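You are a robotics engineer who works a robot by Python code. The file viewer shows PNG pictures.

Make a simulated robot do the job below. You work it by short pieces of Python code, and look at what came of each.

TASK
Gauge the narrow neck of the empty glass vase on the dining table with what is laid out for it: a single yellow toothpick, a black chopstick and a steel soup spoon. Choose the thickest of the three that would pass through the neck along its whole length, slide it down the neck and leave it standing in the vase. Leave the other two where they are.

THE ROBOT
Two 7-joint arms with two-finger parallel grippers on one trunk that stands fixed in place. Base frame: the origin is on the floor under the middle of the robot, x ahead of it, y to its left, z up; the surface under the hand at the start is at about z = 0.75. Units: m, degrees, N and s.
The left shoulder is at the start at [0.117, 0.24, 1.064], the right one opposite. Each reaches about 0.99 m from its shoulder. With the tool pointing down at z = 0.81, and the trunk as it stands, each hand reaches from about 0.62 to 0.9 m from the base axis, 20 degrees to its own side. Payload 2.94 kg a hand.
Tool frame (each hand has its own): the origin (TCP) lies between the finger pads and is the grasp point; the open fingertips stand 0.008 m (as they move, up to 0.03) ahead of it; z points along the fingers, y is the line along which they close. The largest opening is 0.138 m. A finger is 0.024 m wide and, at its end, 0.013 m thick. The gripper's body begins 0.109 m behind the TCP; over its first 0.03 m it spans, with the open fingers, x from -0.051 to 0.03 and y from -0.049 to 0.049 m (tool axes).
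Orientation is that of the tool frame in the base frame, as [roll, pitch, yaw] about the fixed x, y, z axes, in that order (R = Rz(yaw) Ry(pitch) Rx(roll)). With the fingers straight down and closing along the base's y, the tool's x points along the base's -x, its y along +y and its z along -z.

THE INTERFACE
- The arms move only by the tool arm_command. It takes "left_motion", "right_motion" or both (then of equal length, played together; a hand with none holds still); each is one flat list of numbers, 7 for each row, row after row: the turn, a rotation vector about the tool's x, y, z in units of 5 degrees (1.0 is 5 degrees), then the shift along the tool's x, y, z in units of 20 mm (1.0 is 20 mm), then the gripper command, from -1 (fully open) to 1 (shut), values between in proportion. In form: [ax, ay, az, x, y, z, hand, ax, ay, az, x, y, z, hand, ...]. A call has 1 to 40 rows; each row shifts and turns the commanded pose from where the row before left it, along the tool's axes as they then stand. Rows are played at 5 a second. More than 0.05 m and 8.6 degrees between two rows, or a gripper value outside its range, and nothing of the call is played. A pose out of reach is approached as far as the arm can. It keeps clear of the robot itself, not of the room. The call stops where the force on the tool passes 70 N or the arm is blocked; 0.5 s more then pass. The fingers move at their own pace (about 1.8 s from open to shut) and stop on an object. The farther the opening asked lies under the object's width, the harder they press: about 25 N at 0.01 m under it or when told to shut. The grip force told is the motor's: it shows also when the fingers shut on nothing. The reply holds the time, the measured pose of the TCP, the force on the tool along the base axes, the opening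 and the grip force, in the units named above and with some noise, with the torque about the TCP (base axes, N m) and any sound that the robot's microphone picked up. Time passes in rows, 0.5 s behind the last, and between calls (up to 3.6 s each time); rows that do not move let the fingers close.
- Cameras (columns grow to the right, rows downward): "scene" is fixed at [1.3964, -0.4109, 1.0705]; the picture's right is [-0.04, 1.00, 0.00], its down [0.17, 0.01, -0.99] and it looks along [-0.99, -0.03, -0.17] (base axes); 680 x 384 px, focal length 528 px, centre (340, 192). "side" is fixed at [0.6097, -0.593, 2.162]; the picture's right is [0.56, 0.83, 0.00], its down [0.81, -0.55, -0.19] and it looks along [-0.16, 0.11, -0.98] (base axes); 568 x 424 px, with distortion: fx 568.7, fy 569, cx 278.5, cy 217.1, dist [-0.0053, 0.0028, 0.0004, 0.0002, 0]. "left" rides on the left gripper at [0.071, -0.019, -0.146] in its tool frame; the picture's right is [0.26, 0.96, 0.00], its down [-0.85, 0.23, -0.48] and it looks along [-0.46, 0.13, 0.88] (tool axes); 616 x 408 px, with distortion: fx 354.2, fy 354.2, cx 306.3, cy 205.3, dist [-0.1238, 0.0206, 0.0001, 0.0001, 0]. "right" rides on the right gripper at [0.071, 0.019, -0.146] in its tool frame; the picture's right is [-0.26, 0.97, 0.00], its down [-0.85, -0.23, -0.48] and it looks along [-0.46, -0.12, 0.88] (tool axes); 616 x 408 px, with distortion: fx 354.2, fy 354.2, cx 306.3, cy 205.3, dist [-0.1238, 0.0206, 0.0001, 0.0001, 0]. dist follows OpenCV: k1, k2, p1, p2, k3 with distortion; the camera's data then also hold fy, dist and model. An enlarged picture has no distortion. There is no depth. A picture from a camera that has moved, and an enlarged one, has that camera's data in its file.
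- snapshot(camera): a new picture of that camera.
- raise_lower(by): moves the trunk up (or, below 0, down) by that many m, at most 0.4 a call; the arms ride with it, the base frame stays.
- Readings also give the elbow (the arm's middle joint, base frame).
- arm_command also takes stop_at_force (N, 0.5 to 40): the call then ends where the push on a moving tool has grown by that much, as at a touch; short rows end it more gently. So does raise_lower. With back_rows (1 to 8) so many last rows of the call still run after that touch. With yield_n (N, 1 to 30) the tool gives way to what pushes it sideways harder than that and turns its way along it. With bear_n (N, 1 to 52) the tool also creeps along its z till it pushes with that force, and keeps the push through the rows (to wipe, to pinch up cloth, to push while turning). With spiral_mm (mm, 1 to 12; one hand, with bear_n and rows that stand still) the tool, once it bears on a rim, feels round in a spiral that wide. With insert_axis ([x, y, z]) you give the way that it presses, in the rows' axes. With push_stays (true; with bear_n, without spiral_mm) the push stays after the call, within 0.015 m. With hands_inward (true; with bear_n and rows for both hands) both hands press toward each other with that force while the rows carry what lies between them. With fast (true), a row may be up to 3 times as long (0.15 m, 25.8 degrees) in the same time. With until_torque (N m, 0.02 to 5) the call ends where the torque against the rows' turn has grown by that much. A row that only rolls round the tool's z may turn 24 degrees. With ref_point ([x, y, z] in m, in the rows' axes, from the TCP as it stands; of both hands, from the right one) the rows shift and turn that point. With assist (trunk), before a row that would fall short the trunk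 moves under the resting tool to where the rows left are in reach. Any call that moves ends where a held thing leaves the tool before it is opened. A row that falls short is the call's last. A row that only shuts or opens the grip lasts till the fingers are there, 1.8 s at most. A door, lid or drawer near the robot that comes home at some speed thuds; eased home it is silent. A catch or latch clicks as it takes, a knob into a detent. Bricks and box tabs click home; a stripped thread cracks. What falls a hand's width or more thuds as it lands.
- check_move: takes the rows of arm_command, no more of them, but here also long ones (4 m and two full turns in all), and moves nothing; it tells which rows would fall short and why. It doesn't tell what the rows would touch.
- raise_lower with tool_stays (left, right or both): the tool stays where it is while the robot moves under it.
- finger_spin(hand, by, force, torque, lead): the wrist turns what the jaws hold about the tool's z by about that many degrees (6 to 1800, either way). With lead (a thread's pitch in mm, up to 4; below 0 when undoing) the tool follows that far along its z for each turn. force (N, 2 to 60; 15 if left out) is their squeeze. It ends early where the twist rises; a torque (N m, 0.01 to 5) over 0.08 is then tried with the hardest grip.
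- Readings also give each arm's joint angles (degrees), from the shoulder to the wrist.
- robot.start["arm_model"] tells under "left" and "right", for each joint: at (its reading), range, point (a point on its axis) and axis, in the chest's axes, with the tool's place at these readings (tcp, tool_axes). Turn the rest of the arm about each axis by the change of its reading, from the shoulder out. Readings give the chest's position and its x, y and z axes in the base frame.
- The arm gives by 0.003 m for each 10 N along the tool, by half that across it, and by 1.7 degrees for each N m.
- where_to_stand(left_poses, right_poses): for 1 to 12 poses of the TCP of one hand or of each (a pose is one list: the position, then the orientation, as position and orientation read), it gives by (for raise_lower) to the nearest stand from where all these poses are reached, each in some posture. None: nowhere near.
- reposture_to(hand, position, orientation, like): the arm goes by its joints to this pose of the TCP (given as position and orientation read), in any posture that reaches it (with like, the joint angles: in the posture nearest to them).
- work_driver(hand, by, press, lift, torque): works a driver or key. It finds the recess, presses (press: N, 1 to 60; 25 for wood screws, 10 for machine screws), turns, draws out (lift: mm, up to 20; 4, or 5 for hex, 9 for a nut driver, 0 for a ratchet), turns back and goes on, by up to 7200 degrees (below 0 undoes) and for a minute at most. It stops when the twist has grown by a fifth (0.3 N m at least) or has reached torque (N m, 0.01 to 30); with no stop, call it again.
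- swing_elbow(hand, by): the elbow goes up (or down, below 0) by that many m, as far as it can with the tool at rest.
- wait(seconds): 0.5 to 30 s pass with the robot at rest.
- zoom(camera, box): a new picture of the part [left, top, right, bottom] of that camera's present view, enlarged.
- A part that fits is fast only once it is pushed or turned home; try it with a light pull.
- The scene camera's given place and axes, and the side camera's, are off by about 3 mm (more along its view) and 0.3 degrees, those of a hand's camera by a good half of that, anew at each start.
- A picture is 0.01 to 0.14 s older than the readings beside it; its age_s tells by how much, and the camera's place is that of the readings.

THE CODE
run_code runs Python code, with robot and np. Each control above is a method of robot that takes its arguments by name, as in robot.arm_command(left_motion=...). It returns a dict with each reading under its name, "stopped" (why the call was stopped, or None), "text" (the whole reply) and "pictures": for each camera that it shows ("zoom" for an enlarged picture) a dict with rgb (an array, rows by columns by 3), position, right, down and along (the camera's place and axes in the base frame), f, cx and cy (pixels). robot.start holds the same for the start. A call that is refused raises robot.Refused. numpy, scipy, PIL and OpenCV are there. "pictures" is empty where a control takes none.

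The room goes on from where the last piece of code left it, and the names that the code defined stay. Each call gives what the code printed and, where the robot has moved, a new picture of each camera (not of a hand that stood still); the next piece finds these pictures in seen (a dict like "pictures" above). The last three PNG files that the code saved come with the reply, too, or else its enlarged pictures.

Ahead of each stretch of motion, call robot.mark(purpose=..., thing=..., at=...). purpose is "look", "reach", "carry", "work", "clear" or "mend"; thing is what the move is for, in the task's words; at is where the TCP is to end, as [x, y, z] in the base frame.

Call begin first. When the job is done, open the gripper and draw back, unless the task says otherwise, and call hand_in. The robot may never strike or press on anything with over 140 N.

Request:
begin()

```text
The code runs in /workdir/runs/start0.
clock: 0.0
left_position: [0.5041, -0.0746, 1.0786]
left_orientation: [179.9, 0.0, 179.9]
left_wrist_force: [-0.1, 0.0, -0.1]
left_moment: [0.01, -0.02, -0.01]
left_gripper_width: 0.1381
left_grip_force: 0.1
left_joint angles: [114.7, 30.1, -46.7, 98.5, 111.6, -115.1, 101.9]
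left_elbow: [0.4738, 0.2453, 1.1799]
right_position: [0.3939, -0.4598, 1.0443]
right_orientation: [-180.0, 0.0, -180.0]
right_wrist_force: [-0.1, 0.1, 1.1]
right_moment: [-0.02, -0.02, -0.03]
right_gripper_width: 0.138
right_grip_force: 0.0
right_joint angles: [50.3, 136.7, -19.5, 124.0, 137.1, -88.4, 24.5]
right_elbow: [0.0416, -0.5241, 1.2862]
trunk travel left (down, up): [-0.214, 0.52]
chest position: [0.0725, -0.0003, 1.0435]
chest axes: [[0.9795, 0.0001, -0.2015], [0.0, 1.0, 0.0003], [0.2015, -0.0003, 0.9795]]
at 0 s; pictures: scene, right, left, side
```

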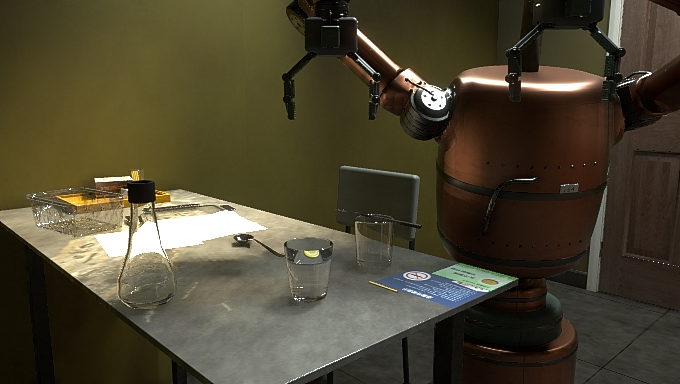

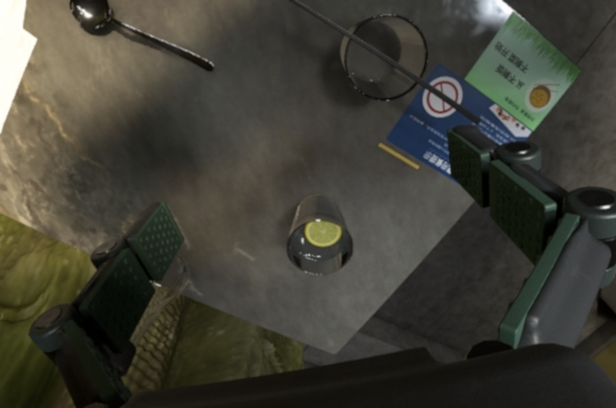

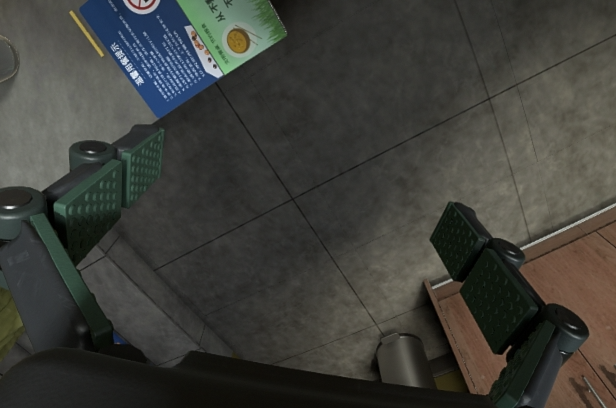

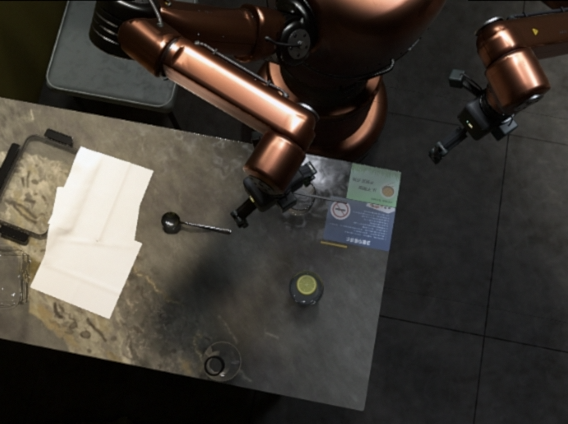

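```python
from PIL import Image
import cv2
print(robot.start.keys())
for c,p in robot.start['pictures'].items():
    print(c,{k:v for k,v in p.items() if k!='rgb'})
print(robot.start['arm_model'])
Z={}
def zm(name,cam,box):
    r=robot.zoom(camera=cam,box=box)
    p=r['pictures']['zoom']; Z[name]=p
    Image.fromarray(p['rgb']).save(name+'.png')
    print(name,p['rgb'].shape,{k:v for k,v in p.items() if k!='rgb'})
    return p
zm('sc_vase','scene',[85,170,215,320]);zm('sc_chop','scene',[335,190,445,300]);zm('si_vase','side',[190,330,260,390])
```

```text
dict_keys(['stopped', 'text', 'clock', 'left_position', 'left_orientation', 'left_wrist_force', 'left_moment', 'left_gripper_width', 'left_grip_force', 'left_joint angles', 'left_elbow', 'right_position', 'right_orientation', 'right_wrist_force', 'right_moment', 'right_gripper_width', 'right_grip_force', 'right_joint angles', 'right_elbow', 'trunk travel left (down, up)', 'chest position', 'chest axes', 'pictures', 'arm_model'])
scene {'position': array([ 1.3964, -0.4109,  1.0705]), 'right': array([-0.0352,  0.9994,  0.    ]), 'down': array([ 0.1684,  0.0059, -0.9857]), 'along': array([-0.9851, -0.0347, -0.1685]), 'f': 527.5, 'cx': 340.0, 'cy': 192.0, 'age_s': 0.028}
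right {'position': array([ 0.3219, -0.44  ,  1.1895]), 'right': array([ 2.620e-01,  9.651e-01, -8.000e-04]), 'down': array([ 0.8485, -0.23  ,  0.4767]), 'along': array([ 0.4598, -0.1256, -0.8791]), 'f': 354.2, 'cx': 306.3, 'cy': 205.3, 'fy': 354.2, 'dist': array([-1.238e-01,  2.060e-02,  1.000e-04,  1.000e-04,  0.000e+00]), 'model': 'radial', 'age_s': 0.044}
left {'position': array([ 0.4356, -0.0943,  1.2248]), 'right': array([-0.261 ,  0.9654,  0.0011]), 'down': array([0.8494, 0.229 , 0.4756]), 'along': array([ 0.4588,  0.1251, -0.8797]), 'f': 354.2, 'cx': 306.3, 'cy': 205.3, 'fy': 354.2, 'dist': array([-1.238e-01,  2.060e-02,  1.000e-04,  1.000e-04,  0.000e+00]), 'model': 'radial', 'age_s': 0.046}
side {'position': array([ 0.6097, -0.593 ,  2.162 ]), 'right': array([0.5591, 0.8291, 0.    ]), 'down': array([ 0.8136, -0.5487, -0.1924]), 'along': array([-0.1595,  0.1076, -0.9813]), 'f': 568.7, 'cx': 278.5, 'cy': 217.1, 'fy': 569.0, 'dist': array([-0.0053,  0.0028,  0.0004,  0.0002,  0.    ]), 'model': 'radial', 'age_s': 0.052}
{'left': {'at': [114.7, 30.07, -46.7, 98.46, 111.61, -115.14, 101.88], 'range': [[-66.0, 170.0], [-23.0, 147.0], [-147.0, 147.0], [2.0, 144.0], [-164.0, 164.0], [-115.0, 115.0], [-172.0, 172.0]], 'point': [[0.0196, 0.1753, 0.0], [0.0395, 0.2401, 0.0296], [0.1389, 0.2505, 0.0808], [0.3666, 0.2469, 0.2144], [0.3641, 0.1477, 0.2726], [0.3638, -0.0739, 0.3746], [0.3749, -0.074, 0.3207]], 'axis': [[0.0, -0.9554, -0.2952], [-0.4181, -0.2682, 0.8679], [-0.8855, -0.0927, -0.4553], [0.4432, -0.4625, -0.7679], [0.2681, 0.8858, -0.3788], [-0.9585, 0.2056, -0.1975], [-0.2017, 0.0004, 0.9794]], 'slides': [False, False, False, False, False, False, False], 'tcp': [0.4157, -0.074, 0.1229], 'tool_axes': [[-0.9794, -0.0003, -0.2017], [-0.0002, 1.0, -0.0004], [0.2017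, -0.0004, -0.9794]]}, 'right': {'at': [50.26, 136.71, -19.46, 124.01, 137.11, -88.4, 24.51], 'range': [[-66.0, 170.0], [-23.0, 147.0], [-147.0, 147.0], [2.0, 144.0], [-164.0, 164.0], [-115.0, 115.0], [-172.0, 172.0]], 'point': [[0.0196, -0.1746, 0.0002], [0.0364, -0.2462, 0.0077], [-0.0062, -0.3291, 0.0704], [-0.0794, -0.5224, 0.2346], [0.0244, -0.4959, 0.2765], [0.2617, -0.4579, 0.3185], [0.2728, -0.4579, 0.2647]], 'axis': [[-0.0002, -0.9552, 0.2958], [-0.6391, -0.2274, -0.7348], [-0.3791, -0.738, 0.5582], [-0.418, 0.6748, 0.6082], [0.8964, 0.4151, 0.1556], [0.4066, -0.9097, 0.0842], [0.2014, -0.0007, -0.9795]], 'slides': [False, False, False, False, False, False, False], 'tcp': [0.3135, -0.4581, 0.0668], 'tool_axes': [[-0.9795, -0.0004, -0.2014], [-0.0003, 1.0, -0.0007], [0.2014, -0.0007, -0.9795]]}}
sc_vase (384, 680, 3) {'position': array([ 1.3964, -0.4109,  1.0705]), 'right': array([-0.0352,  0.9994,  0.    ]), 'down': array([ 0.1684,  0.0059, -0.9857]), 'along': array([-0.9851, -0.0347, -0.1685]), 'f': 1350.4, 'cx': 826.4, 'cy': 56.3, 'age_s': 0.028}
sc_chop (384, 680, 3) {'position': array([ 1.3964, -0.4109,  1.0705]), 'right': array([-0.0352,  0.9994,  0.    ]), 'down': array([ 0.1684,  0.0059, -0.9857]), 'along': array([-0.9851, -0.0347, -0.1685]), 'f': 1841.5, 'cx': 165.5, 'cy': 7.0, 'age_s': 0.028}
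si_vase (421, 568, 3) {'position': array([ 0.6097, -0.593 ,  2.162 ]), 'right': array([0.5591, 0.8291, 0.    ]), 'down': array([ 0.8136, -0.5487, -0.1924]), 'along': array([-0.1595,  0.1076, -0.9813]), 'f': 3991.4, 'cx': 659.7, 'cy': -792.3, 'age_s': 0.052}
at 0 s; pictures: sc_vase.png, sc_chop.png, si_vase.png
```

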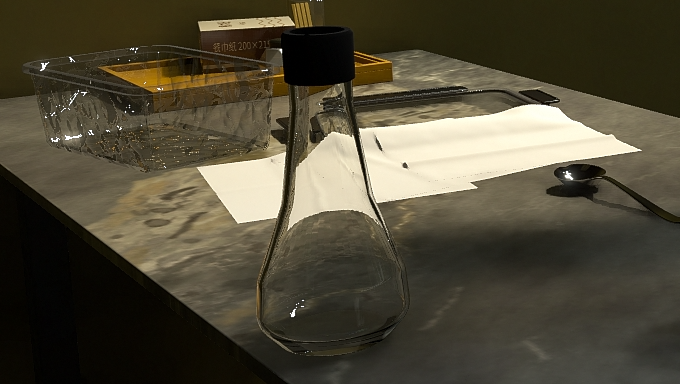

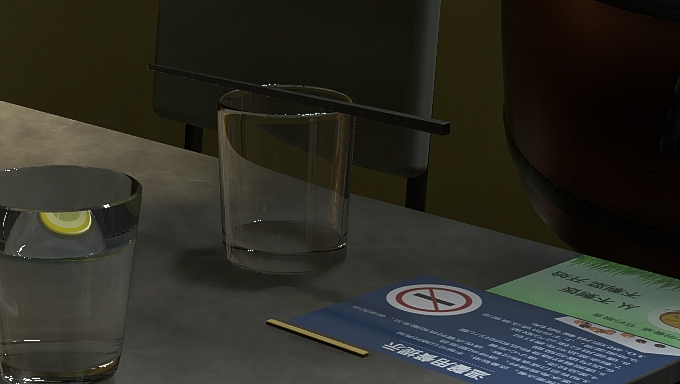

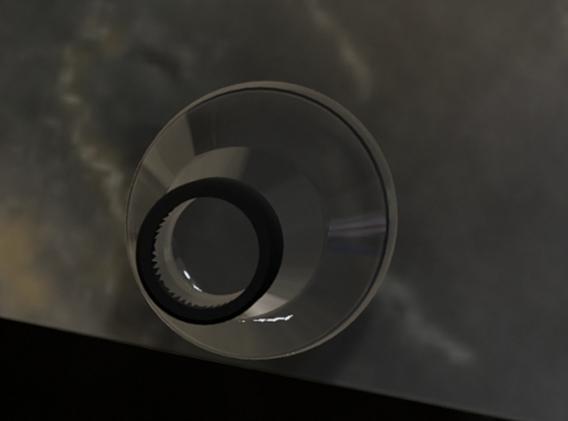

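```python
zm('si_spoon','side',[150,195,245,255]);zm('si_chop','side',[270,150,400,260]);zm('sc_neck','scene',[95,172,195,242])
```

```text
si_spoon (421, 568, 3) {'position': array([ 0.6097, -0.593 ,  2.162 ]), 'right': array([0.5591, 0.8291, 0.    ]), 'down': array([ 0.8136, -0.5487, -0.1924]), 'along': array([-0.1595,  0.1076, -0.9813]), 'f': 3397.2, 'cx': 768.1, 'cy': 163.5, 'age_s': 0.052}
si_chop (421, 568, 3) {'position': array([ 0.6097, -0.593 ,  2.162 ]), 'right': array([0.5591, 0.8291, 0.    ]), 'down': array([ 0.8136, -0.5487, -0.1924]), 'along': array([-0.1595,  0.1076, -0.9813]), 'f': 2177.9, 'cx': 67.5, 'cy': 256.9, 'age_s': 0.052}
sc_neck (384, 680, 3) {'position': array([ 1.3964, -0.4109,  1.0705]), 'right': array([-0.0352,  0.9994,  0.    ]), 'down': array([ 0.1684,  0.0059, -0.9857]), 'along': array([-0.9851, -0.0347, -0.1685]), 'f': 2893.8, 'cx': 1409.7, 'cy': 109.7, 'age_s': 0.028}
at 0 s; pictures: si_spoon.png, si_chop.png, sc_neck.png
```

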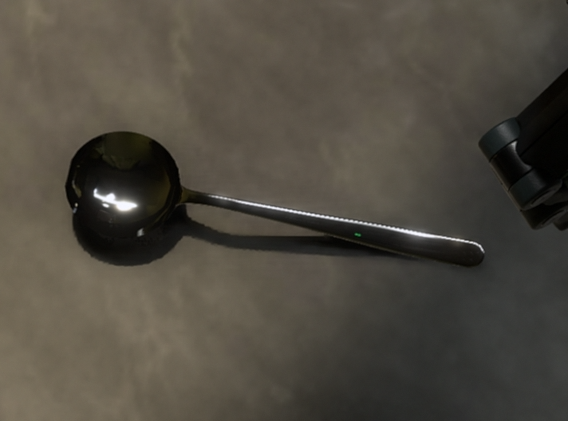

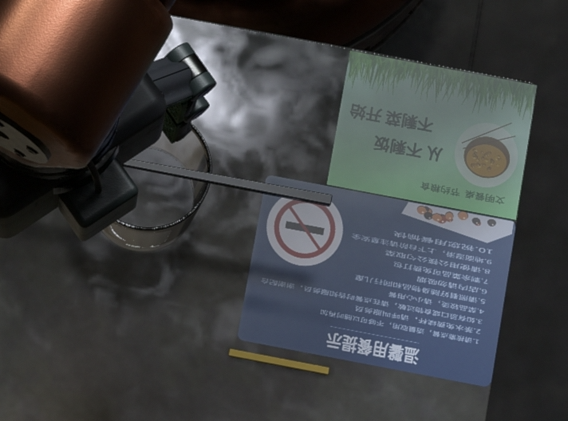

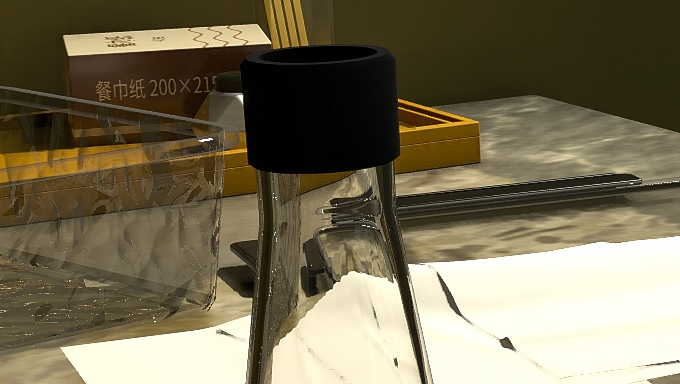

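```python
zm('r_chop','right',[270,0,540,170]);zm('r_spoon','right',[50,0,230,110]);zm('sc_spoon','scene',[215,215,305,270])
```

```text
r_chop (411, 616, 3) {'position': array([ 0.3219, -0.44  ,  1.1895]), 'right': array([ 2.620e-01,  9.651e-01, -8.000e-04]), 'down': array([ 0.8485, -0.23  ,  0.4767]), 'along': array([ 0.4598, -0.1256, -0.8791]), 'f': 734.0, 'cx': 78.6, 'cy': 478.0, 'age_s': 0.044}
r_spoon (411, 616, 3) {'position': array([ 0.3219, -0.44  ,  1.1895]), 'right': array([ 2.620e-01,  9.651e-01, -8.000e-04]), 'down': array([ 0.8485, -0.23  ,  0.4767]), 'along': array([ 0.4598, -0.1256, -0.8791]), 'f': 1035.5, 'cx': 842.2, 'cy': 684.1, 'age_s': 0.044}
sc_spoon (384, 680, 3) {'position': array([ 1.3964, -0.4109,  1.0705]), 'right': array([-0.0352,  0.9994,  0.    ]), 'down': array([ 0.1684,  0.0059, -0.9857]), 'along': array([-0.9851, -0.0347, -0.1685]), 'f': 3683.0, 'cx': 898.5, 'cy': -160.6, 'age_s': 0.028}
at 0 s; pictures: r_chop.png, r_spoon.png, sc_spoon.png
```

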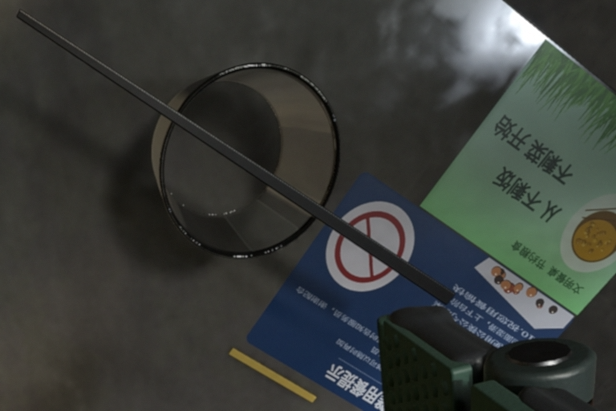

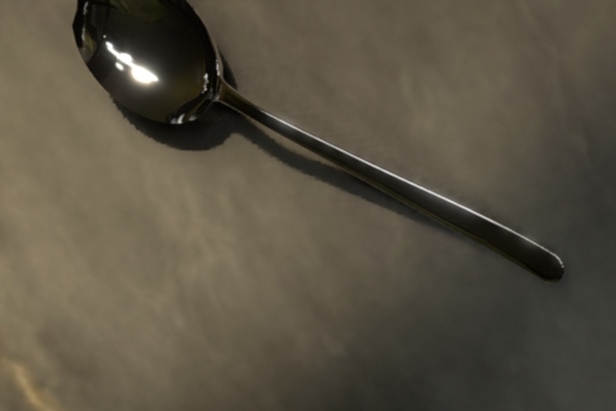

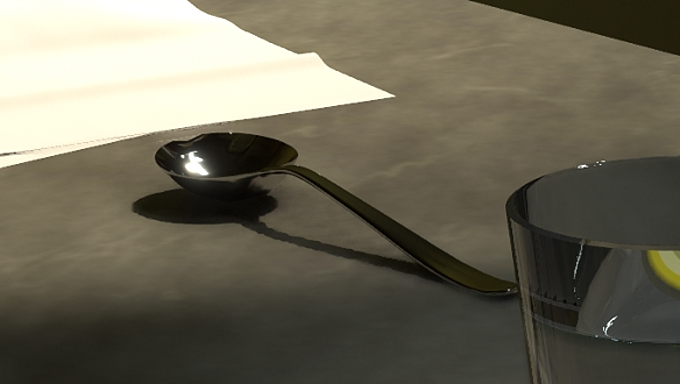

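```python
def ray(p,u,v):
    if 'dist' in p:
        K=np.array([[p['f'],0,p['cx']],[0,p['fy'],p['cy']],[0,0,1]])
        x,y=cv2.undistortPoints(np.array([[[u,v]]],float),K,np.array(p['dist'])).ravel()
    else:
        x,y=(u-p['cx'])/p['f'],(v-p['cy'])/p['f']
    d=p['along']+x*p['right']+y*p['down']
    return np.array(p['position']),d/np.linalg.norm(d)
def tri(*rs):
    A=0;b=0
    for o,d in rs:
        M=np.eye(3)-np.outer(d,d);A=A+M;b=b+M@o
    X=np.linalg.solve(A,b)
    return X,[float(np.linalg.norm(np.cross(X-o,d))) for o,d in rs]
def atz(r,z):
    o,d=r;return o+d*(z-o[2])/d[2]
def proj(p,X):
    d=np.array(X)-p['position'];z=d@p['along'];x=d@p['right']/z;y=d@p['down']/z
    if 'dist' in p:
        k=p['dist'];r2=x*x+y*y;s=1+k[0]*r2+k[1]*r2*r2;x*=s;y*=s
    return np.array([p['cx']+p['f']*x,p['cy']+p['f']*y])
np.set_printoptions(precision=4,suppress=True)
print('mouth',tri(ray(Z['sc_neck'],318,55),ray(Z['si_vase'],207,252)))
print('vase base',tri(ray(Z['sc_vase'],333,304),ray(Z['si_vase'],261,220)))
print('thick',tri(ray(Z['sc_chop'],447,128),ray(Z['si_chop'],332,199),ray(Z['r_chop'],455,302)))
print('thick2',tri(ray(Z['sc_chop'],447,128),ray(Z['si_chop'],332,199)))
print('tip',tri(ray(Z['sc_chop'],149,67),ray(Z['r_chop'],19,14)))
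print('tooth a',tri(ray(Z['sc_chop'],268,322),ray(Z['si_chop'],229,353),ray(Z['r_chop'],231,351)))
print('tooth b',tri(ray(Z['sc_chop'],367,353),ray(Z['si_chop'],329,371),ray(Z['r_chop'],315,399)))
print('glass rim',tri(ray(Z['sc_chop'],286,100),ray(Z['r_chop'],251,160)))
print('spoon bowl',tri(ray(Z['sc_spoon'],226,155),ray(Z['si_spoon'],123,185)))
print('spoon end',tri(ray(Z['r_spoon'],563,272),ray(Z['si_spoon'],485,254)))
```

```text
mouth (array([ 0.5983, -0.7469,  0.9478]), [0.0010084042579640495, 0.0010084042579641297])
vase base (array([ 0.5979, -0.748 ,  0.7742]), [0.0010153514318512542, 0.0010153514318512473])
thick (array([ 0.4567, -0.2947,  0.8472]), [0.0026207112950220202, 0.0018833398362430183, 0.0008699353116659959])
thick2 (array([ 0.4571, -0.2951,  0.8472]), [0.0022312674206754765, 0.0022312674206755715])
tip (array([ 0.2933, -0.4585,  0.8445]), [0.0013673375596701578, 0.0013673375596700897])
tooth a (array([ 0.4909, -0.3882,  0.7515]), [0.0020639002120030566, 0.002341047222629031, 0.001649692484350122])
tooth b (array([ 0.5369, -0.3411,  0.7521]), [0.0018933615779190161, 0.002760825592896928, 0.0019306330065063423])
glass rim (array([ 0.3711, -0.3771,  0.8421]), [0.0013273683136279806, 0.0013273683136280612])
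spoon bowl (array([ 0.2401, -0.6697,  0.7672]), [0.0010293687296596182, 0.0010293687296596362])
spoon end (array([ 0.3444, -0.5599,  0.7503]), [0.0017156405381027423, 0.0017156405381027438])
at 0 s; pictures: none, as the robot has not moved
```

```python
from scipy.spatial.transform import Rotation as Rot, Slerp
def width(p,a,b,X):
    return np.hypot(a[0]-b[0],a[1]-b[1])/p['f']*((np.array(X)-p['position'])@p['along'])
M=np.array([0.5983,-0.7469,0.9478])
print('collar outer',width(Z['sc_neck'],(241,62),(396,55),M),'inner',width(Z['sc_neck'],(259,57),(378,52),M))
print('narrowest clear bore',width(Z['si_vase'],(172,245),(259,245),[0.598,-0.747,0.90]))
print('spoon bowl',width(Z['si_spoon'],(128,131),(112,238),[0.24,-0.67,0.767]))
print('chop thick',width(Z['si_chop'],(330,193),(328,205),[0.457,-0.295,0.847]))
print('tooth',width(Z['si_chop'],(280,358),(279,365),[0.51,-0.36,0.75]))
def pose(r,h='right'):
    return np.array(r[h+'_position']),Rot.from_euler('xyz',r[h+'_orientation'],degrees=True)
P0,R0=pose(robot.start)
pr=robot.start['pictures']['right']
for uv in [(162,202),(186,240),(157,282),(126,242)]:
    o,d=ray(pr,*uv);o=R0.inv().apply(o-P0);d=R0.inv().apply(d);print(o+d*(-0.069-o[1])/d[1])
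def gv(w): return float(np.clip(1-w/0.069,-1,1))
def rows_from(P,R,path):
    out=[]
    for p,r,g in path:
        w=(R.inv()*r).as_rotvec(degrees=True);s=R.inv().apply(p-P)
        out+=list(w/5)+list(s/0.02)+[g];P,R=p,r
    return [float(x) for x in out]
def ease(n):
    t=np.arange(1,n+1)/n;return t*t*(3-2*t)
def line(P,R,P1,R1,n,g0,g1):
    sl=Slerp([0,1],Rot.concatenate([R,R1]))
    return [(P+(P1-P)*s,sl(s),g0+(g1-g0)*min(1,(i+1)/max(1,n-2))) for i,s in enumerate(ease(n))]
def Rxz(x,z):
    x=np.array(x,float);z=np.array(z,float);z/=np.linalg.norm(z);x=x-z*(x@z);x/=np.linalg.norm(x)
    return Rot.from_matrix(np.c_[x,np.cross(z,x),z])
thick=np.array([0.4567,-0.2947,0.8472]);tip=np.array([0.2933,-0.4585,0.8445])
t=(tip-thick)/np.linalg.norm(tip-thick)
Rg=Rxz(t,[0,0,-1]);Pg=thick+t*0.017+[0,0,0.012]
Ppre=Pg+[0,0,0.06]
print(Pg,Rg.as_euler('xyz',degrees=True))
for hd in [20,0,-20,-45]:
    h=np.array([np.cos(np.radians(hd)),np.sin(np.radians(hd)),0])
    Rf=Rxz([0,0,-1],h);Pa=M-h*0.012+[0,0,0.214+0.03];Pe=M-h*0.012+[0,0,0.025]
    path=line(P0,R0,Ppre,Rg,6,-1,0)+line(Ppre,Rg,Pg,Rg,2,0,0)+line(Pg,Rg,Pg+[0,0,0.08],Rg,2,1,1)+line(Pg+[0,0,0.08],Rg,Pa,Rf,20,1,1)+line(Pa,Rf,Pe,Rf,6,1,1)+line(Pe,Rf,Pe-h*0.1+[0,0,0.03],Rf,3,1,1)
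    print(hd,robot.check_move(right_motion=rows_from(P0,R0,path))['text'])
```

```text
collar outer 0.04388810488450668 inner 0.03369012930270658
narrowest clear bore 0.026672742007816806
spoon bowl 0.045209446740998194
chop thick 0.007523253367503947
tooth 0.004631692435522569
[ 0.014  -0.069   0.0042]
[-0.0117 -0.069   0.0081]
[-0.0078 -0.069  -0.03  ]
[ 0.0164 -0.069  -0.0337]
[ 0.4447 -0.3067  0.859 ] [-180.      0.   -134.93]
20 every row is in reach
0 every row is in reach
-20 every row is in reach
-45 every row is in reach
at 0 s; pictures: scene, side
```

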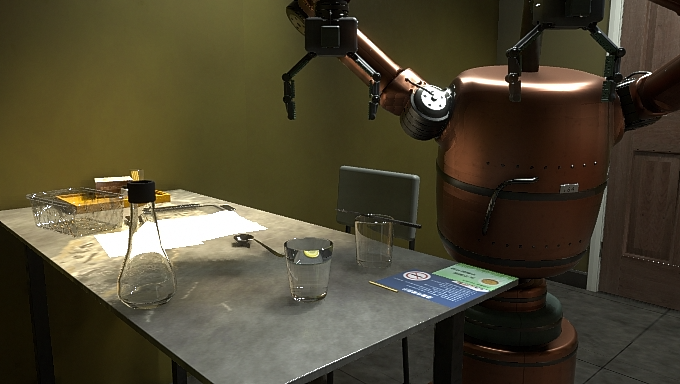

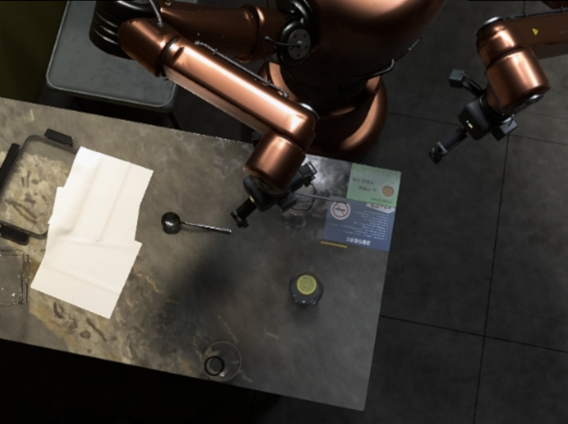

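```python
CP,CR=P0.copy(),R0
def go(path,**kw):
    global CP,CR,last
    r=robot.arm_command(right_motion=rows_from(CP,CR,path),**kw)
    last=r
    if r['stopped']: CP,CR=pose(r)
    else: CP,CR=path[-1][0].copy(),path[-1][1]
    print('stopped',r['stopped'],'| aim',path[-1][0],path[-1][1].as_matrix().round(3).tolist())
    for k in r:
        if k.startswith('right_') or k in('clock','chest position') or 'sound' in k: print(k,r[k])
    return r
robot.mark(purpose='reach',thing='black chopstick',at=[float(x) for x in Pg])
r=go(line(CP,CR,Ppre,Rg,11,-1,gv(0.05)))
print(r['text'])
zm('r_pre','right',[170,40,470,240]);zm('sc_pre','scene',[335,150,475,270]);zm('si_pre','side',[270,150,400,260])
```

```text
stopped None | aim [ 0.4447 -0.3067  0.919 ] [[-0.706, -0.708, 0.0], [-0.708, 0.706, 0.0], [-0.0, 0.0, -1.0]]
clock 2.8
right_position [0.4448, -0.3058, 0.9181]
right_orientation [-179.9, -0.4, -135.1]
right_wrist_force [0.2, 0.1, -0.3]
right_moment [0.03, 0.01, -0.01]
right_gripper_width 0.0498
right_grip_force 0.0
right_joint angles [60.7, 88.7, -20.0, 140.9, 113.4, -103.0, 27.1]
right_elbow [0.2502, -0.5927, 1.0876]
chest position [0.0726, -0.0015, 1.0438]
clock: 2.8
left_position: [0.5042, -0.0748, 1.0786]
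left_orientation: [179.9, 0.0, 179.9]
left_wrist_force: [-0.2, 0.5, 0.5]
left_moment: [0.0, -0.03, -0.01]
left_gripper_width: 0.1381
left_grip_force: 0.0
left_joint angles: [114.6, 30.0, -46.8, 98.5, 111.5, -115.1, 101.8]
left_elbow: [0.4751, 0.2467, 1.1819]
right_position: [0.4448, -0.3058, 0.9181]
right_orientation: [-179.9, -0.4, -135.1]
right_wrist_force: [0.2, 0.1, -0.3]
right_moment: [0.03, 0.01, -0.01]
right_gripper_width: 0.0498
right_grip_force: 0.0
right_joint angles: [60.7, 88.7, -20.0, 140.9, 113.4, -103.0, 27.1]
right_elbow: [0.2502, -0.5927, 1.0876]
right joints allow a turn about the tool's z of: [150.0, -200.0]
trunk travel left (down, up): [-0.214, 0.52]
chest position: [0.0726, -0.0015, 1.0438]
chest axes: [[0.9797, 0.0001, -0.2004], [-0.0001, 1.0, 0.0004], [0.2004, -0.0003, 0.9797]]
r_pre (411, 616, 3) {'position': array([ 0.3808, -0.3429,  1.0633]), 'right': array([-0.495 ,  0.8688, -0.0037]), 'down': array([0.7658, 0.4383, 0.4705]), 'along': array([ 0.4105,  0.2301, -0.8824]), 'f': 690.0, 'cx': 278.5, 'cy': 340.9, 'age_s': 0.051}
sc_pre (384, 680, 3) {'position': array([ 1.3964, -0.4109,  1.0705]), 'right': array([-0.0352,  0.9994,  0.    ]), 'down': array([ 0.1684,  0.0059, -0.9857]), 'along': array([-0.9851, -0.0347, -0.1685]), 'f': 1688.1, 'cx': 132.0, 'cy': 134.4, 'age_s': 0.035}
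si_pre (421, 568, 3) {'position': array([ 0.6097, -0.593 ,  2.162 ]), 'right': array([0.5591, 0.8291, 0.    ]), 'down': array([ 0.8136, -0.5487, -0.1924]), 'along': array([-0.1595,  0.1076, -0.9813]), 'f': 2177.9, 'cx': 67.5, 'cy': 256.9, 'age_s': 0.025}
at 3 s; pictures: scene, right, side, r_pre.png, sc_pre.png, si_pre.png
```

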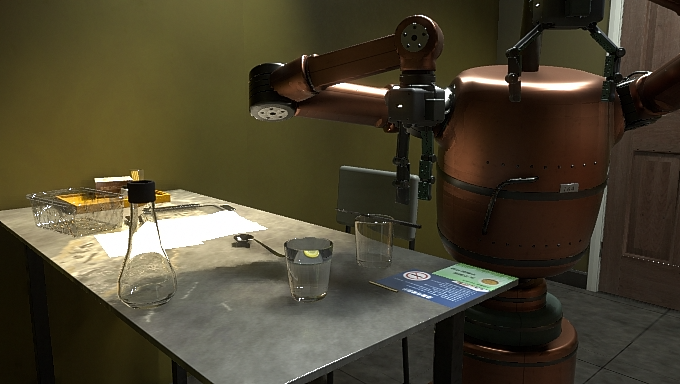

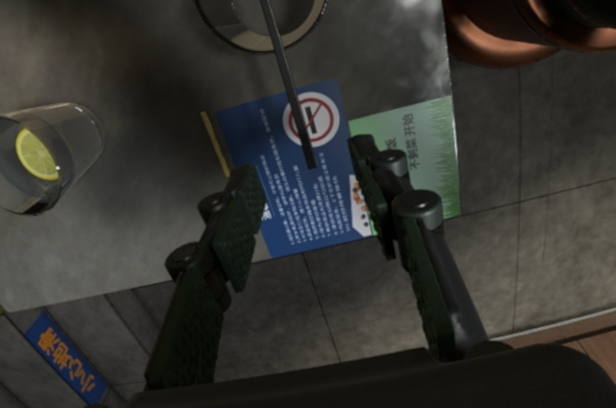

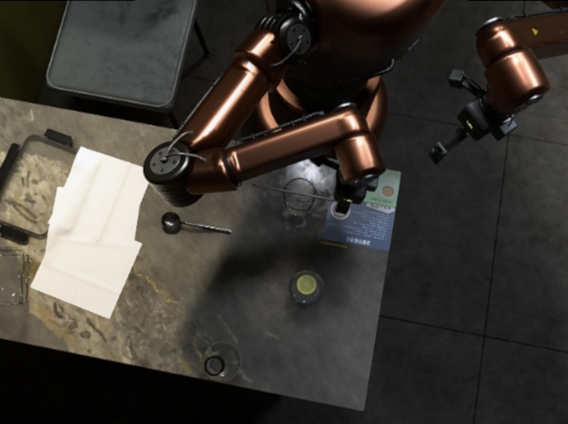

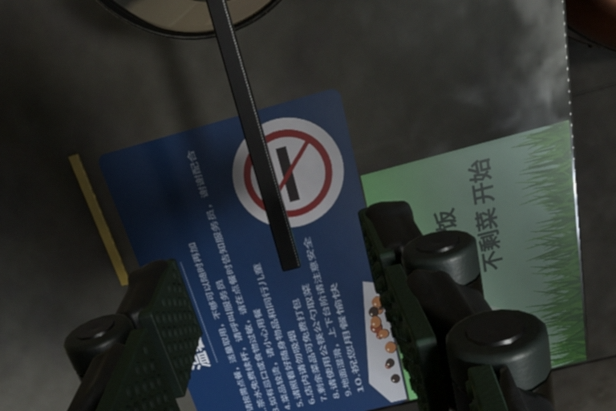

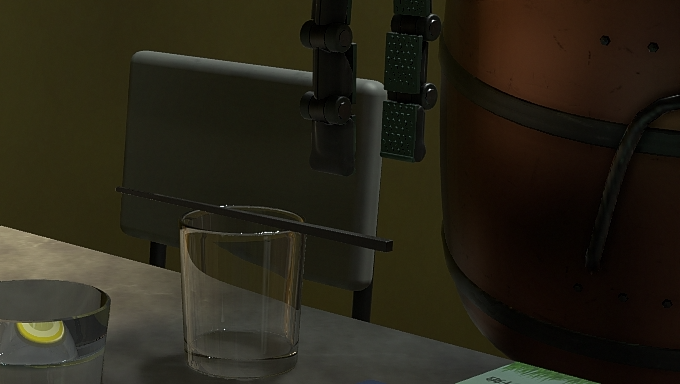

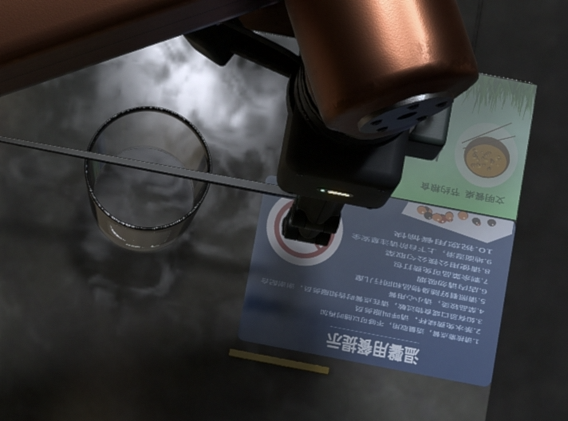

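```python
Pm,Rm=pose(last)
a=atz(ray(Z['r_pre'],290,268),0.8505);b=atz(ray(Z['r_pre'],216,2),0.8465);a2=atz(ray(Z['r_pre'],283,240),0.847)
print(a,a2,b,np.degrees(np.arctan2(*(b-a2)[[1,0]])))
for X in (a,a2,b): print(Rg.inv().apply(X-Pg))
print(tri(ray(Z['r_pre'],290,268),ray(Z['sc_pre'],389,241)))
# finger tips
for uv,y in [((177,260),-0.025),((203,333),-0.025),((360,210),0.025)]:
    o,d=ray(Z['r_pre'],*uv);o=Rm.inv().apply(o-Pm);d=Rm.inv().apply(d);print(o+d*(y-o[1])/d[1])
for uv,y in [((381,154),0.025),((414,159),0.025),((384,102),0.025),((418,106),0.025)]:
    o,d=ray(Z['sc_pre'],*uv);o=Rm.inv().apply(o-Pm);d=Rm.inv().apply(d);print(o+d*(y-o[1])/d[1])
```

```text
[ 0.4542 -0.2976  0.8505] [ 0.4479 -0.3039  0.847 ] [ 0.3962 -0.3553  0.8465] -135.13477559698111
[-0.0131 -0.0003  0.0085]
[-0.0043 -0.0003  0.012 ]
[ 0.0686 -0.      0.0125]
(array([ 0.4547, -0.2975,  0.8488]), [0.00019609991526882073, 0.0001960999152688054])
[ 0.0141 -0.025   0.0253]
[-0.008  -0.025   0.0245]
[0.0082 0.025  0.0447]
[0.0153 0.025  0.0261]
[-0.0089  0.025   0.0256]
[ 0.0143  0.025  -0.0049]
[-0.0104  0.025  -0.0055]
at 3 s; pictures: none, as the robot has not moved
```

```python
Pg=Pg+Rg.apply([0.002,-0.0005,0])
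path=line(CP,CR,Pg,Rg,5,gv(0.05),gv(0.04))
c=robot.check_move(right_motion=rows_from(CP,CR,path))['text'];print(c)
if 'every row' in c:
    robot.mark(purpose='reach',thing='black chopstick',at=[float(x) for x in Pg])
    path+= [(Pg,Rg,1.0),(Pg,Rg,1.0)]
    r=go(path)
    zm('r_g','right',[170,80,470,280]);zm('sc_g','scene',[335,150,475,270]);zm('si_g','side',[240,150,370,260])
```

```text
every row is in reach
stopped None | aim [ 0.4436 -0.3085  0.859 ] [[-0.706, -0.708, 0.0], [-0.708, 0.706, 0.0], [-0.0, 0.0, -1.0]]
clock 5.4
right_position [0.4427, -0.3074, 0.8593]
right_orientation [180.0, -0.1, -134.6]
right_wrist_force [0.0, 0.0, 0.1]
right_mean force [-0.34, -0.02, -0.48]
right_moment [0.01, -0.02, -0.01]
right_gripper_width 0.006
right_grip_force 23.5
right_joint angles [45.3, 79.9, -12.0, 143.8, 102.5, -106.8, 27.5]
right_elbow [0.2502, -0.593, 1.0094]
chest position [0.0733, 0.0006, 1.0428]
r_g (411, 616, 3) {'position': array([ 0.38  , -0.3467,  1.004 ]), 'right': array([-0.5014,  0.8653,  0.0003]), 'down': array([0.7622, 0.4416, 0.4733]), 'along': array([ 0.4094,  0.2375, -0.8809]), 'f': 698.8, 'cx': 278.5, 'cy': 258.3, 'age_s': 0.034}
sc_g (384, 680, 3) {'position': array([ 1.3964, -0.4109,  1.0705]), 'right': array([-0.0352,  0.9994,  0.    ]), 'down': array([ 0.1684,  0.0059, -0.9857]), 'along': array([-0.9851, -0.0347, -0.1685]), 'f': 1688.1, 'cx': 132.0, 'cy': 134.4, 'age_s': 0.052}
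si_g (421, 568, 3) {'position': array([ 0.6097, -0.593 ,  2.162 ]), 'right': array([0.5591, 0.8291, 0.    ]), 'down': array([ 0.8136, -0.5487, -0.1924]), 'along': array([-0.1595,  0.1076, -0.9813]), 'f': 2177.9, 'cx': 182.3, 'cy': 256.9, 'age_s': 0.042}
at 5 s; pictures: scene, right, side, r_g.png, sc_g.png, si_g.png
```

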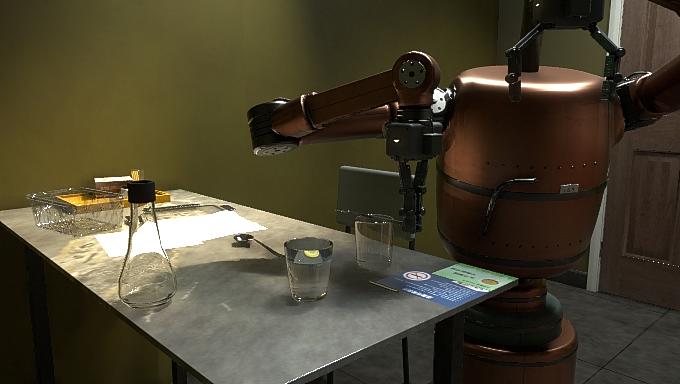

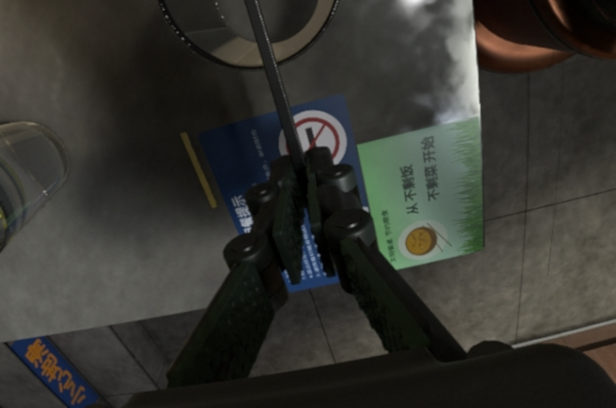

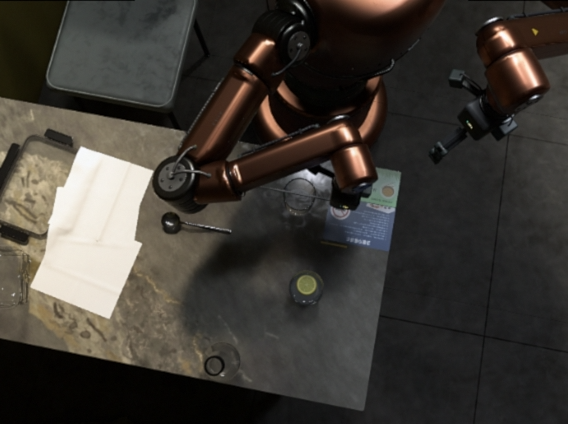

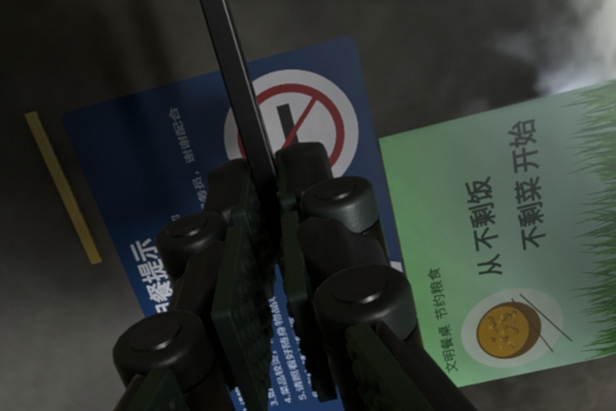

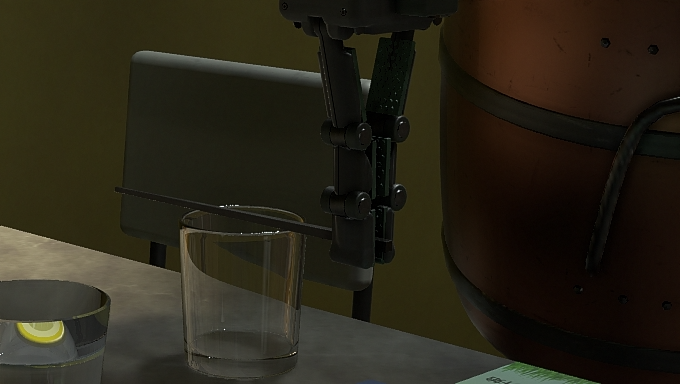

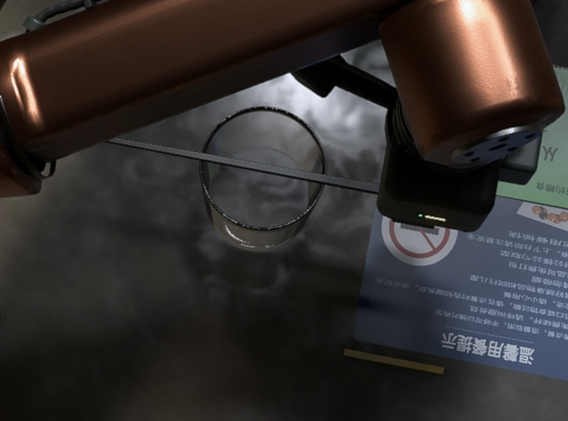

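```python
am=robot.start['arm_model']['right']
Cp=np.array(last['chest position']);Cr=np.array(last['chest axes']).T
def fk(q):
    T=np.eye(4);pts=[];axs=[]
    for i in range(7):
        a=np.array(am['axis'][i]);p=np.array(am['point'][i])
        pts.append(Cp+Cr@(T[:3,:3]@p+T[:3,3]));axs.append(Cr@T[:3,:3]@a)
        Rr=Rot.from_rotvec(a*np.radians(q[i]-am['at'][i])).as_matrix()
        Ti=np.eye(4);Ti[:3,:3]=Rr;Ti[:3,3]=p-Rr@p;T=T@Ti
    P=Cp+Cr@(T[:3,:3]@np.array(am['tcp'])+T[:3,3]);R=Cr@T[:3,:3]@np.array(am['tool_axes']).T
    return P,Rot.from_matrix(R),np.array(pts),np.array(axs)
q0=np.array(last['right_joint angles']);print(fk(q0)[0],fk(q0)[1].as_euler('xyz',degrees=True))
def ik(q,P,R):
    q=q.copy()
    for _ in range(30):
        p,r,pts,axs=fk(q)
        J=np.r_[np.cross(axs,p-pts).T,axs.T*0.3];e=np.r_[P-p,(R*r.inv()).as_rotvec()*0.3]
        q+=np.degrees(J.T@np.linalg.solve(J@J.T+1e-4*np.eye(6),e))
    return q
Pm,Rm=pose(last)
tipW=tri(ray(Z['sc_g'],117,190),ray(Z['r_chop'],19,14))[0]
tipT=Rm.inv().apply(tipW-Pm);endT=Rm.inv().apply(np.array([0.4545,-0.2975,0.8465])-Pm)
print('tip,end in tool',tipT,endT)
tipT[1]=0;endT[1]=0
axT=(tipT-endT)/np.linalg.norm(tipT-endT)
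def Rfinal(hd):
    h=np.array([np.cos(np.radians(hd)),np.sin(np.radians(hd)),0])
    return Rxz([0,0,-1],h)*Rxz(axT,np.cross(axT,[0,1,0])).inv(),h
def sm(x): x=np.clip(x,0,1);return x*x*(3-2*x)
def carry(hd,n=28):
    Rf,h=Rfinal(hd);Pa=M+[0,0,0.025]-Rf.apply(tipT)
    sl=Slerp([0,1],Rot.concatenate([CR,Rf]));path=[]
    for i in range(1,n+1):
        u=i/n;p=CP.copy()
        p[:2]+=(Pa-CP)[:2]*sm((u-0.1)/0.9);p[2]+=(Pa-CP)[2]*sm(u/0.8)
        path.append((p,sl(sm((u-0.12)/0.88)),1.0))
    return path,Pa,Rf,h
for hd in [15,0,-20]:
    path,Pa,Rf,h=carry(hd)
    full=path+line(Pa,Rf,Pa-[0,0,0.22],Rf,8,1,1)
    print(hd,robot.check_move(right_motion=rows_from(CP,CR,full))['text'])
    q=q0
    for i,(p,r,g) in enumerate(full):
        q=ik(q,p,r)
        if i%3==2: print(i,p,'tip',p+r.apply(tipT),q.round(0),'elb',fk(q)[2][3].round(2))
```

```text
[ 0.4434 -0.3062  0.86  ] [ 179.989    -0.111  -134.7768]
tip,end in tool [0.2124 0.0003 0.0156] [-0.0154 -0.0015  0.0128]
15 every row is in reach
2 [ 0.4437 -0.3086  0.875 ] tip [ 0.2936 -0.459   0.8594] [  47.   81.  -11.  143.  105. -107.   28.] elb [ 0.25 -0.59  1.02]
5 [ 0.4499 -0.3281  0.9167] tip [ 0.2988 -0.4759  0.8908] [  45.   86.   -3.  140.  110. -107.   24.] elb [ 0.23 -0.6   1.05]
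8 [ 0.4652 -0.3756  0.9747] tip [ 0.3139 -0.5137  0.9165] [  28.   90.   21.  134.  111. -105.   15.] elb [ 0.18 -0.61  1.06]
11 [ 0.4866 -0.4421  1.0397] tip [ 0.3439 -0.5616  0.9361] [  23.   82.   40.  126.  107. -111.    8.] elb [ 0.17 -0.61  1.01]
14 [ 0.5113 -0.5189  1.1021] tip [ 0.3914 -0.6111  0.9521] [  24.   77.   50.  115.   99. -110.   -2.] elb [ 0.18 -0.61  0.98]
17 [ 0.5364 -0.5968  1.1526] tip [ 0.4525 -0.6572  0.9663] [  28.   74.   55.  104.   93. -104.  -11.] elb [ 0.19 -0.61  0.97]
20 [ 0.559  -0.6669  1.1817] tip [ 0.5161 -0.6975  0.9753] [ 32.  71.  58.  94.  88. -96. -18.] elb [ 0.21 -0.6   0.96]
23 [ 0.5762 -0.7204  1.1854] tip [ 0.5683 -0.7288  0.9727] [ 35.  67.  60.  86.  86. -89. -25.] elb [ 0.22 -0.59  0.94]
26 [ 0.5851 -0.7482  1.1854] tip [ 0.5962 -0.7456  0.9727] [ 36.  66.  61.  82.  85. -85. -29.] elb [ 0.23 -0.58  0.94]
29 [ 0.5858 -0.7503  1.151 ] tip [ 0.5983 -0.7469  0.9384] [ 34.  62.  63.  84.  85. -84. -31.] elb [ 0.23 -0.58  0.91]
32 [ 0.5858 -0.7503  1.035 ] tip [ 0.5983 -0.7469  0.8224] [ 29.  51.  67.  87.  85. -84. -40.] elb [ 0.22 -0.54  0.84]
35 [ 0.5858 -0.7503  0.9654] tip [ 0.5983 -0.7469  0.7528] [ 27.  45.  68.  85.  86. -83. -47.] elb [ 0.21 -0.52  0.81]
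0 every row is in reach
2 [ 0.4437 -0.3086  0.875 ] tip [ 0.2936 -0.459   0.8594] [  47.   81.  -11.  143.  105. -107.   28.] elb [ 0.25 -0.59  1.02]
5 [ 0.4499 -0.3279  0.9167] tip [ 0.2979 -0.4749  0.8911] [  46.   86.   -3.  141.  110. -107.   24.] elb [ 0.23 -0.6   1.05]
8 [ 0.4651 -0.3751  0.9747] tip [ 0.3105 -0.5099  0.9175] [  29.   90.   21.  136.  110. -105.   17.] elb [ 0.18 -0.61  1.06]
11 [ 0.4865 -0.4411  1.0397] tip [ 0.3379 -0.5546  0.9376] [  23.   82.   40.  129.  104. -110.   12.] elb [ 0.17 -0.62  1.01]
14 [ 0.5111 -0.5173  1.1021] tip [ 0.3844 -0.6021  0.9534] [  23.   77.   50.  121.   94. -109.    4.] elb [ 0.18 -0.61  0.98]
17 [ 0.5361 -0.5946  1.1526] tip [ 0.4463 -0.6486  0.9671] [  26.   72.   55.  113.   84. -102.   -3.] elb [ 0.19 -0.6   0.96]
20 [ 0.5586 -0.6642  1.1817] tip [ 0.5123 -0.6916  0.9756] [ 28.  68.  57. 106.  76. -92.  -8.] elb [ 0.2  -0.59  0.93]
23 [ 0.5758 -0.7173  1.1854] tip [ 0.5669 -0.7263  0.9728] [ 31.  62.  59. 102.  71. -82. -12.] elb [ 0.22 -0.58  0.91]
26 [ 0.5847 -0.7449  1.1854] tip [ 0.5961 -0.7455  0.9727] [ 32.  60.  59.  99.  69. -76. -15.] elb [ 0.23 -0.57  0.89]
29 [ 0.5853 -0.7469  1.151 ] tip [ 0.5983 -0.7469  0.9384] [ 30.  56.  60. 101.  68. -75. -17.] elb [ 0.23 -0.56  0.87]
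32 [ 0.5853 -0.7469  1.035 ] tip [ 0.5983 -0.7469  0.8224] [ 25.  43.  63. 103.  69. -72. -27.] elb [ 0.21 -0.51  0.8 ]
35 [ 0.5853 -0.7469  0.9654] tip [ 0.5983 -0.7469  0.7528] [ 23.  37.  64. 102.  71. -69. -35.] elb [ 0.19 -0.49  0.76]
-20 every row is in reach
2 [ 0.4437 -0.3086  0.875 ] tip [ 0.2936 -0.459   0.8594] [  47.   81.  -11.  143.  105. -107.   28.] elb [ 0.25 -0.59  1.02]
5 [ 0.4499 -0.3277  0.9167] tip [ 0.2967 -0.4736  0.8917] [  46.   86.   -4.  141.  109. -107.   25.] elb [ 0.24 -0.6   1.05]
8 [ 0.4653 -0.3744  0.9747] tip [ 0.3061 -0.5047  0.9196] [  30.   91.   19.  137.  109. -104.   20.] elb [ 0.18 -0.61  1.07]
11 [ 0.4867 -0.4398  1.0397] tip [ 0.3303 -0.545   0.9405] [  23.   84.   38.  132.  100. -111.   17.] elb [ 0.17 -0.62  1.02]
14 [ 0.5115 -0.5152  1.1021] tip [ 0.3755 -0.5896  0.956 ] [  22.   78.   47.  127.   86. -109.   13.] elb [ 0.17 -0.61  0.99]
17 [ 0.5366 -0.5917  1.1526] tip [ 0.4389 -0.6366  0.9687] [  23.   73.   51.  122.   71. -101.    9.] elb [ 0.18 -0.61  0.96]
20 [ 0.5592 -0.6606  1.1817] tip [ 0.5078 -0.6832  0.9763] [ 24.  67.  51. 118.  58. -88.   7.] elb [ 0.19 -0.59  0.92]
23 [ 0.5765 -0.7131  1.1854] tip [ 0.5652 -0.7228  0.9729] [ 26.  61.  50. 115.  46. -76.   7.] elb [ 0.2  -0.58  0.89]
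26 [ 0.5855 -0.7405  1.1854] tip [ 0.596  -0.7452  0.9727] [ 28.  57.  49. 112.  41. -69.   8.] elb [ 0.22 -0.56  0.87]
29 [ 0.5861 -0.7425  1.151 ] tip [ 0.5983 -0.7469  0.9384] [ 26.  53.  49. 113.  39. -67.   6.] elb [ 0.21 -0.55  0.84]
32 [ 0.5861 -0.7425  1.035 ] tip [ 0.5983 -0.7469  0.8224] [ 19.  39.  49. 116.  38. -57.  -1.] elb [ 0.17 -0.5   0.77]
35 [ 0.5861 -0.7425  0.9654] tip [ 0.5983 -0.7469  0.7528] [ 15.  33.  49. 115.  38. -50.  -7.] elb [ 0.15 -0.46  0.74]
at 5 s; pictures: scene, side
```

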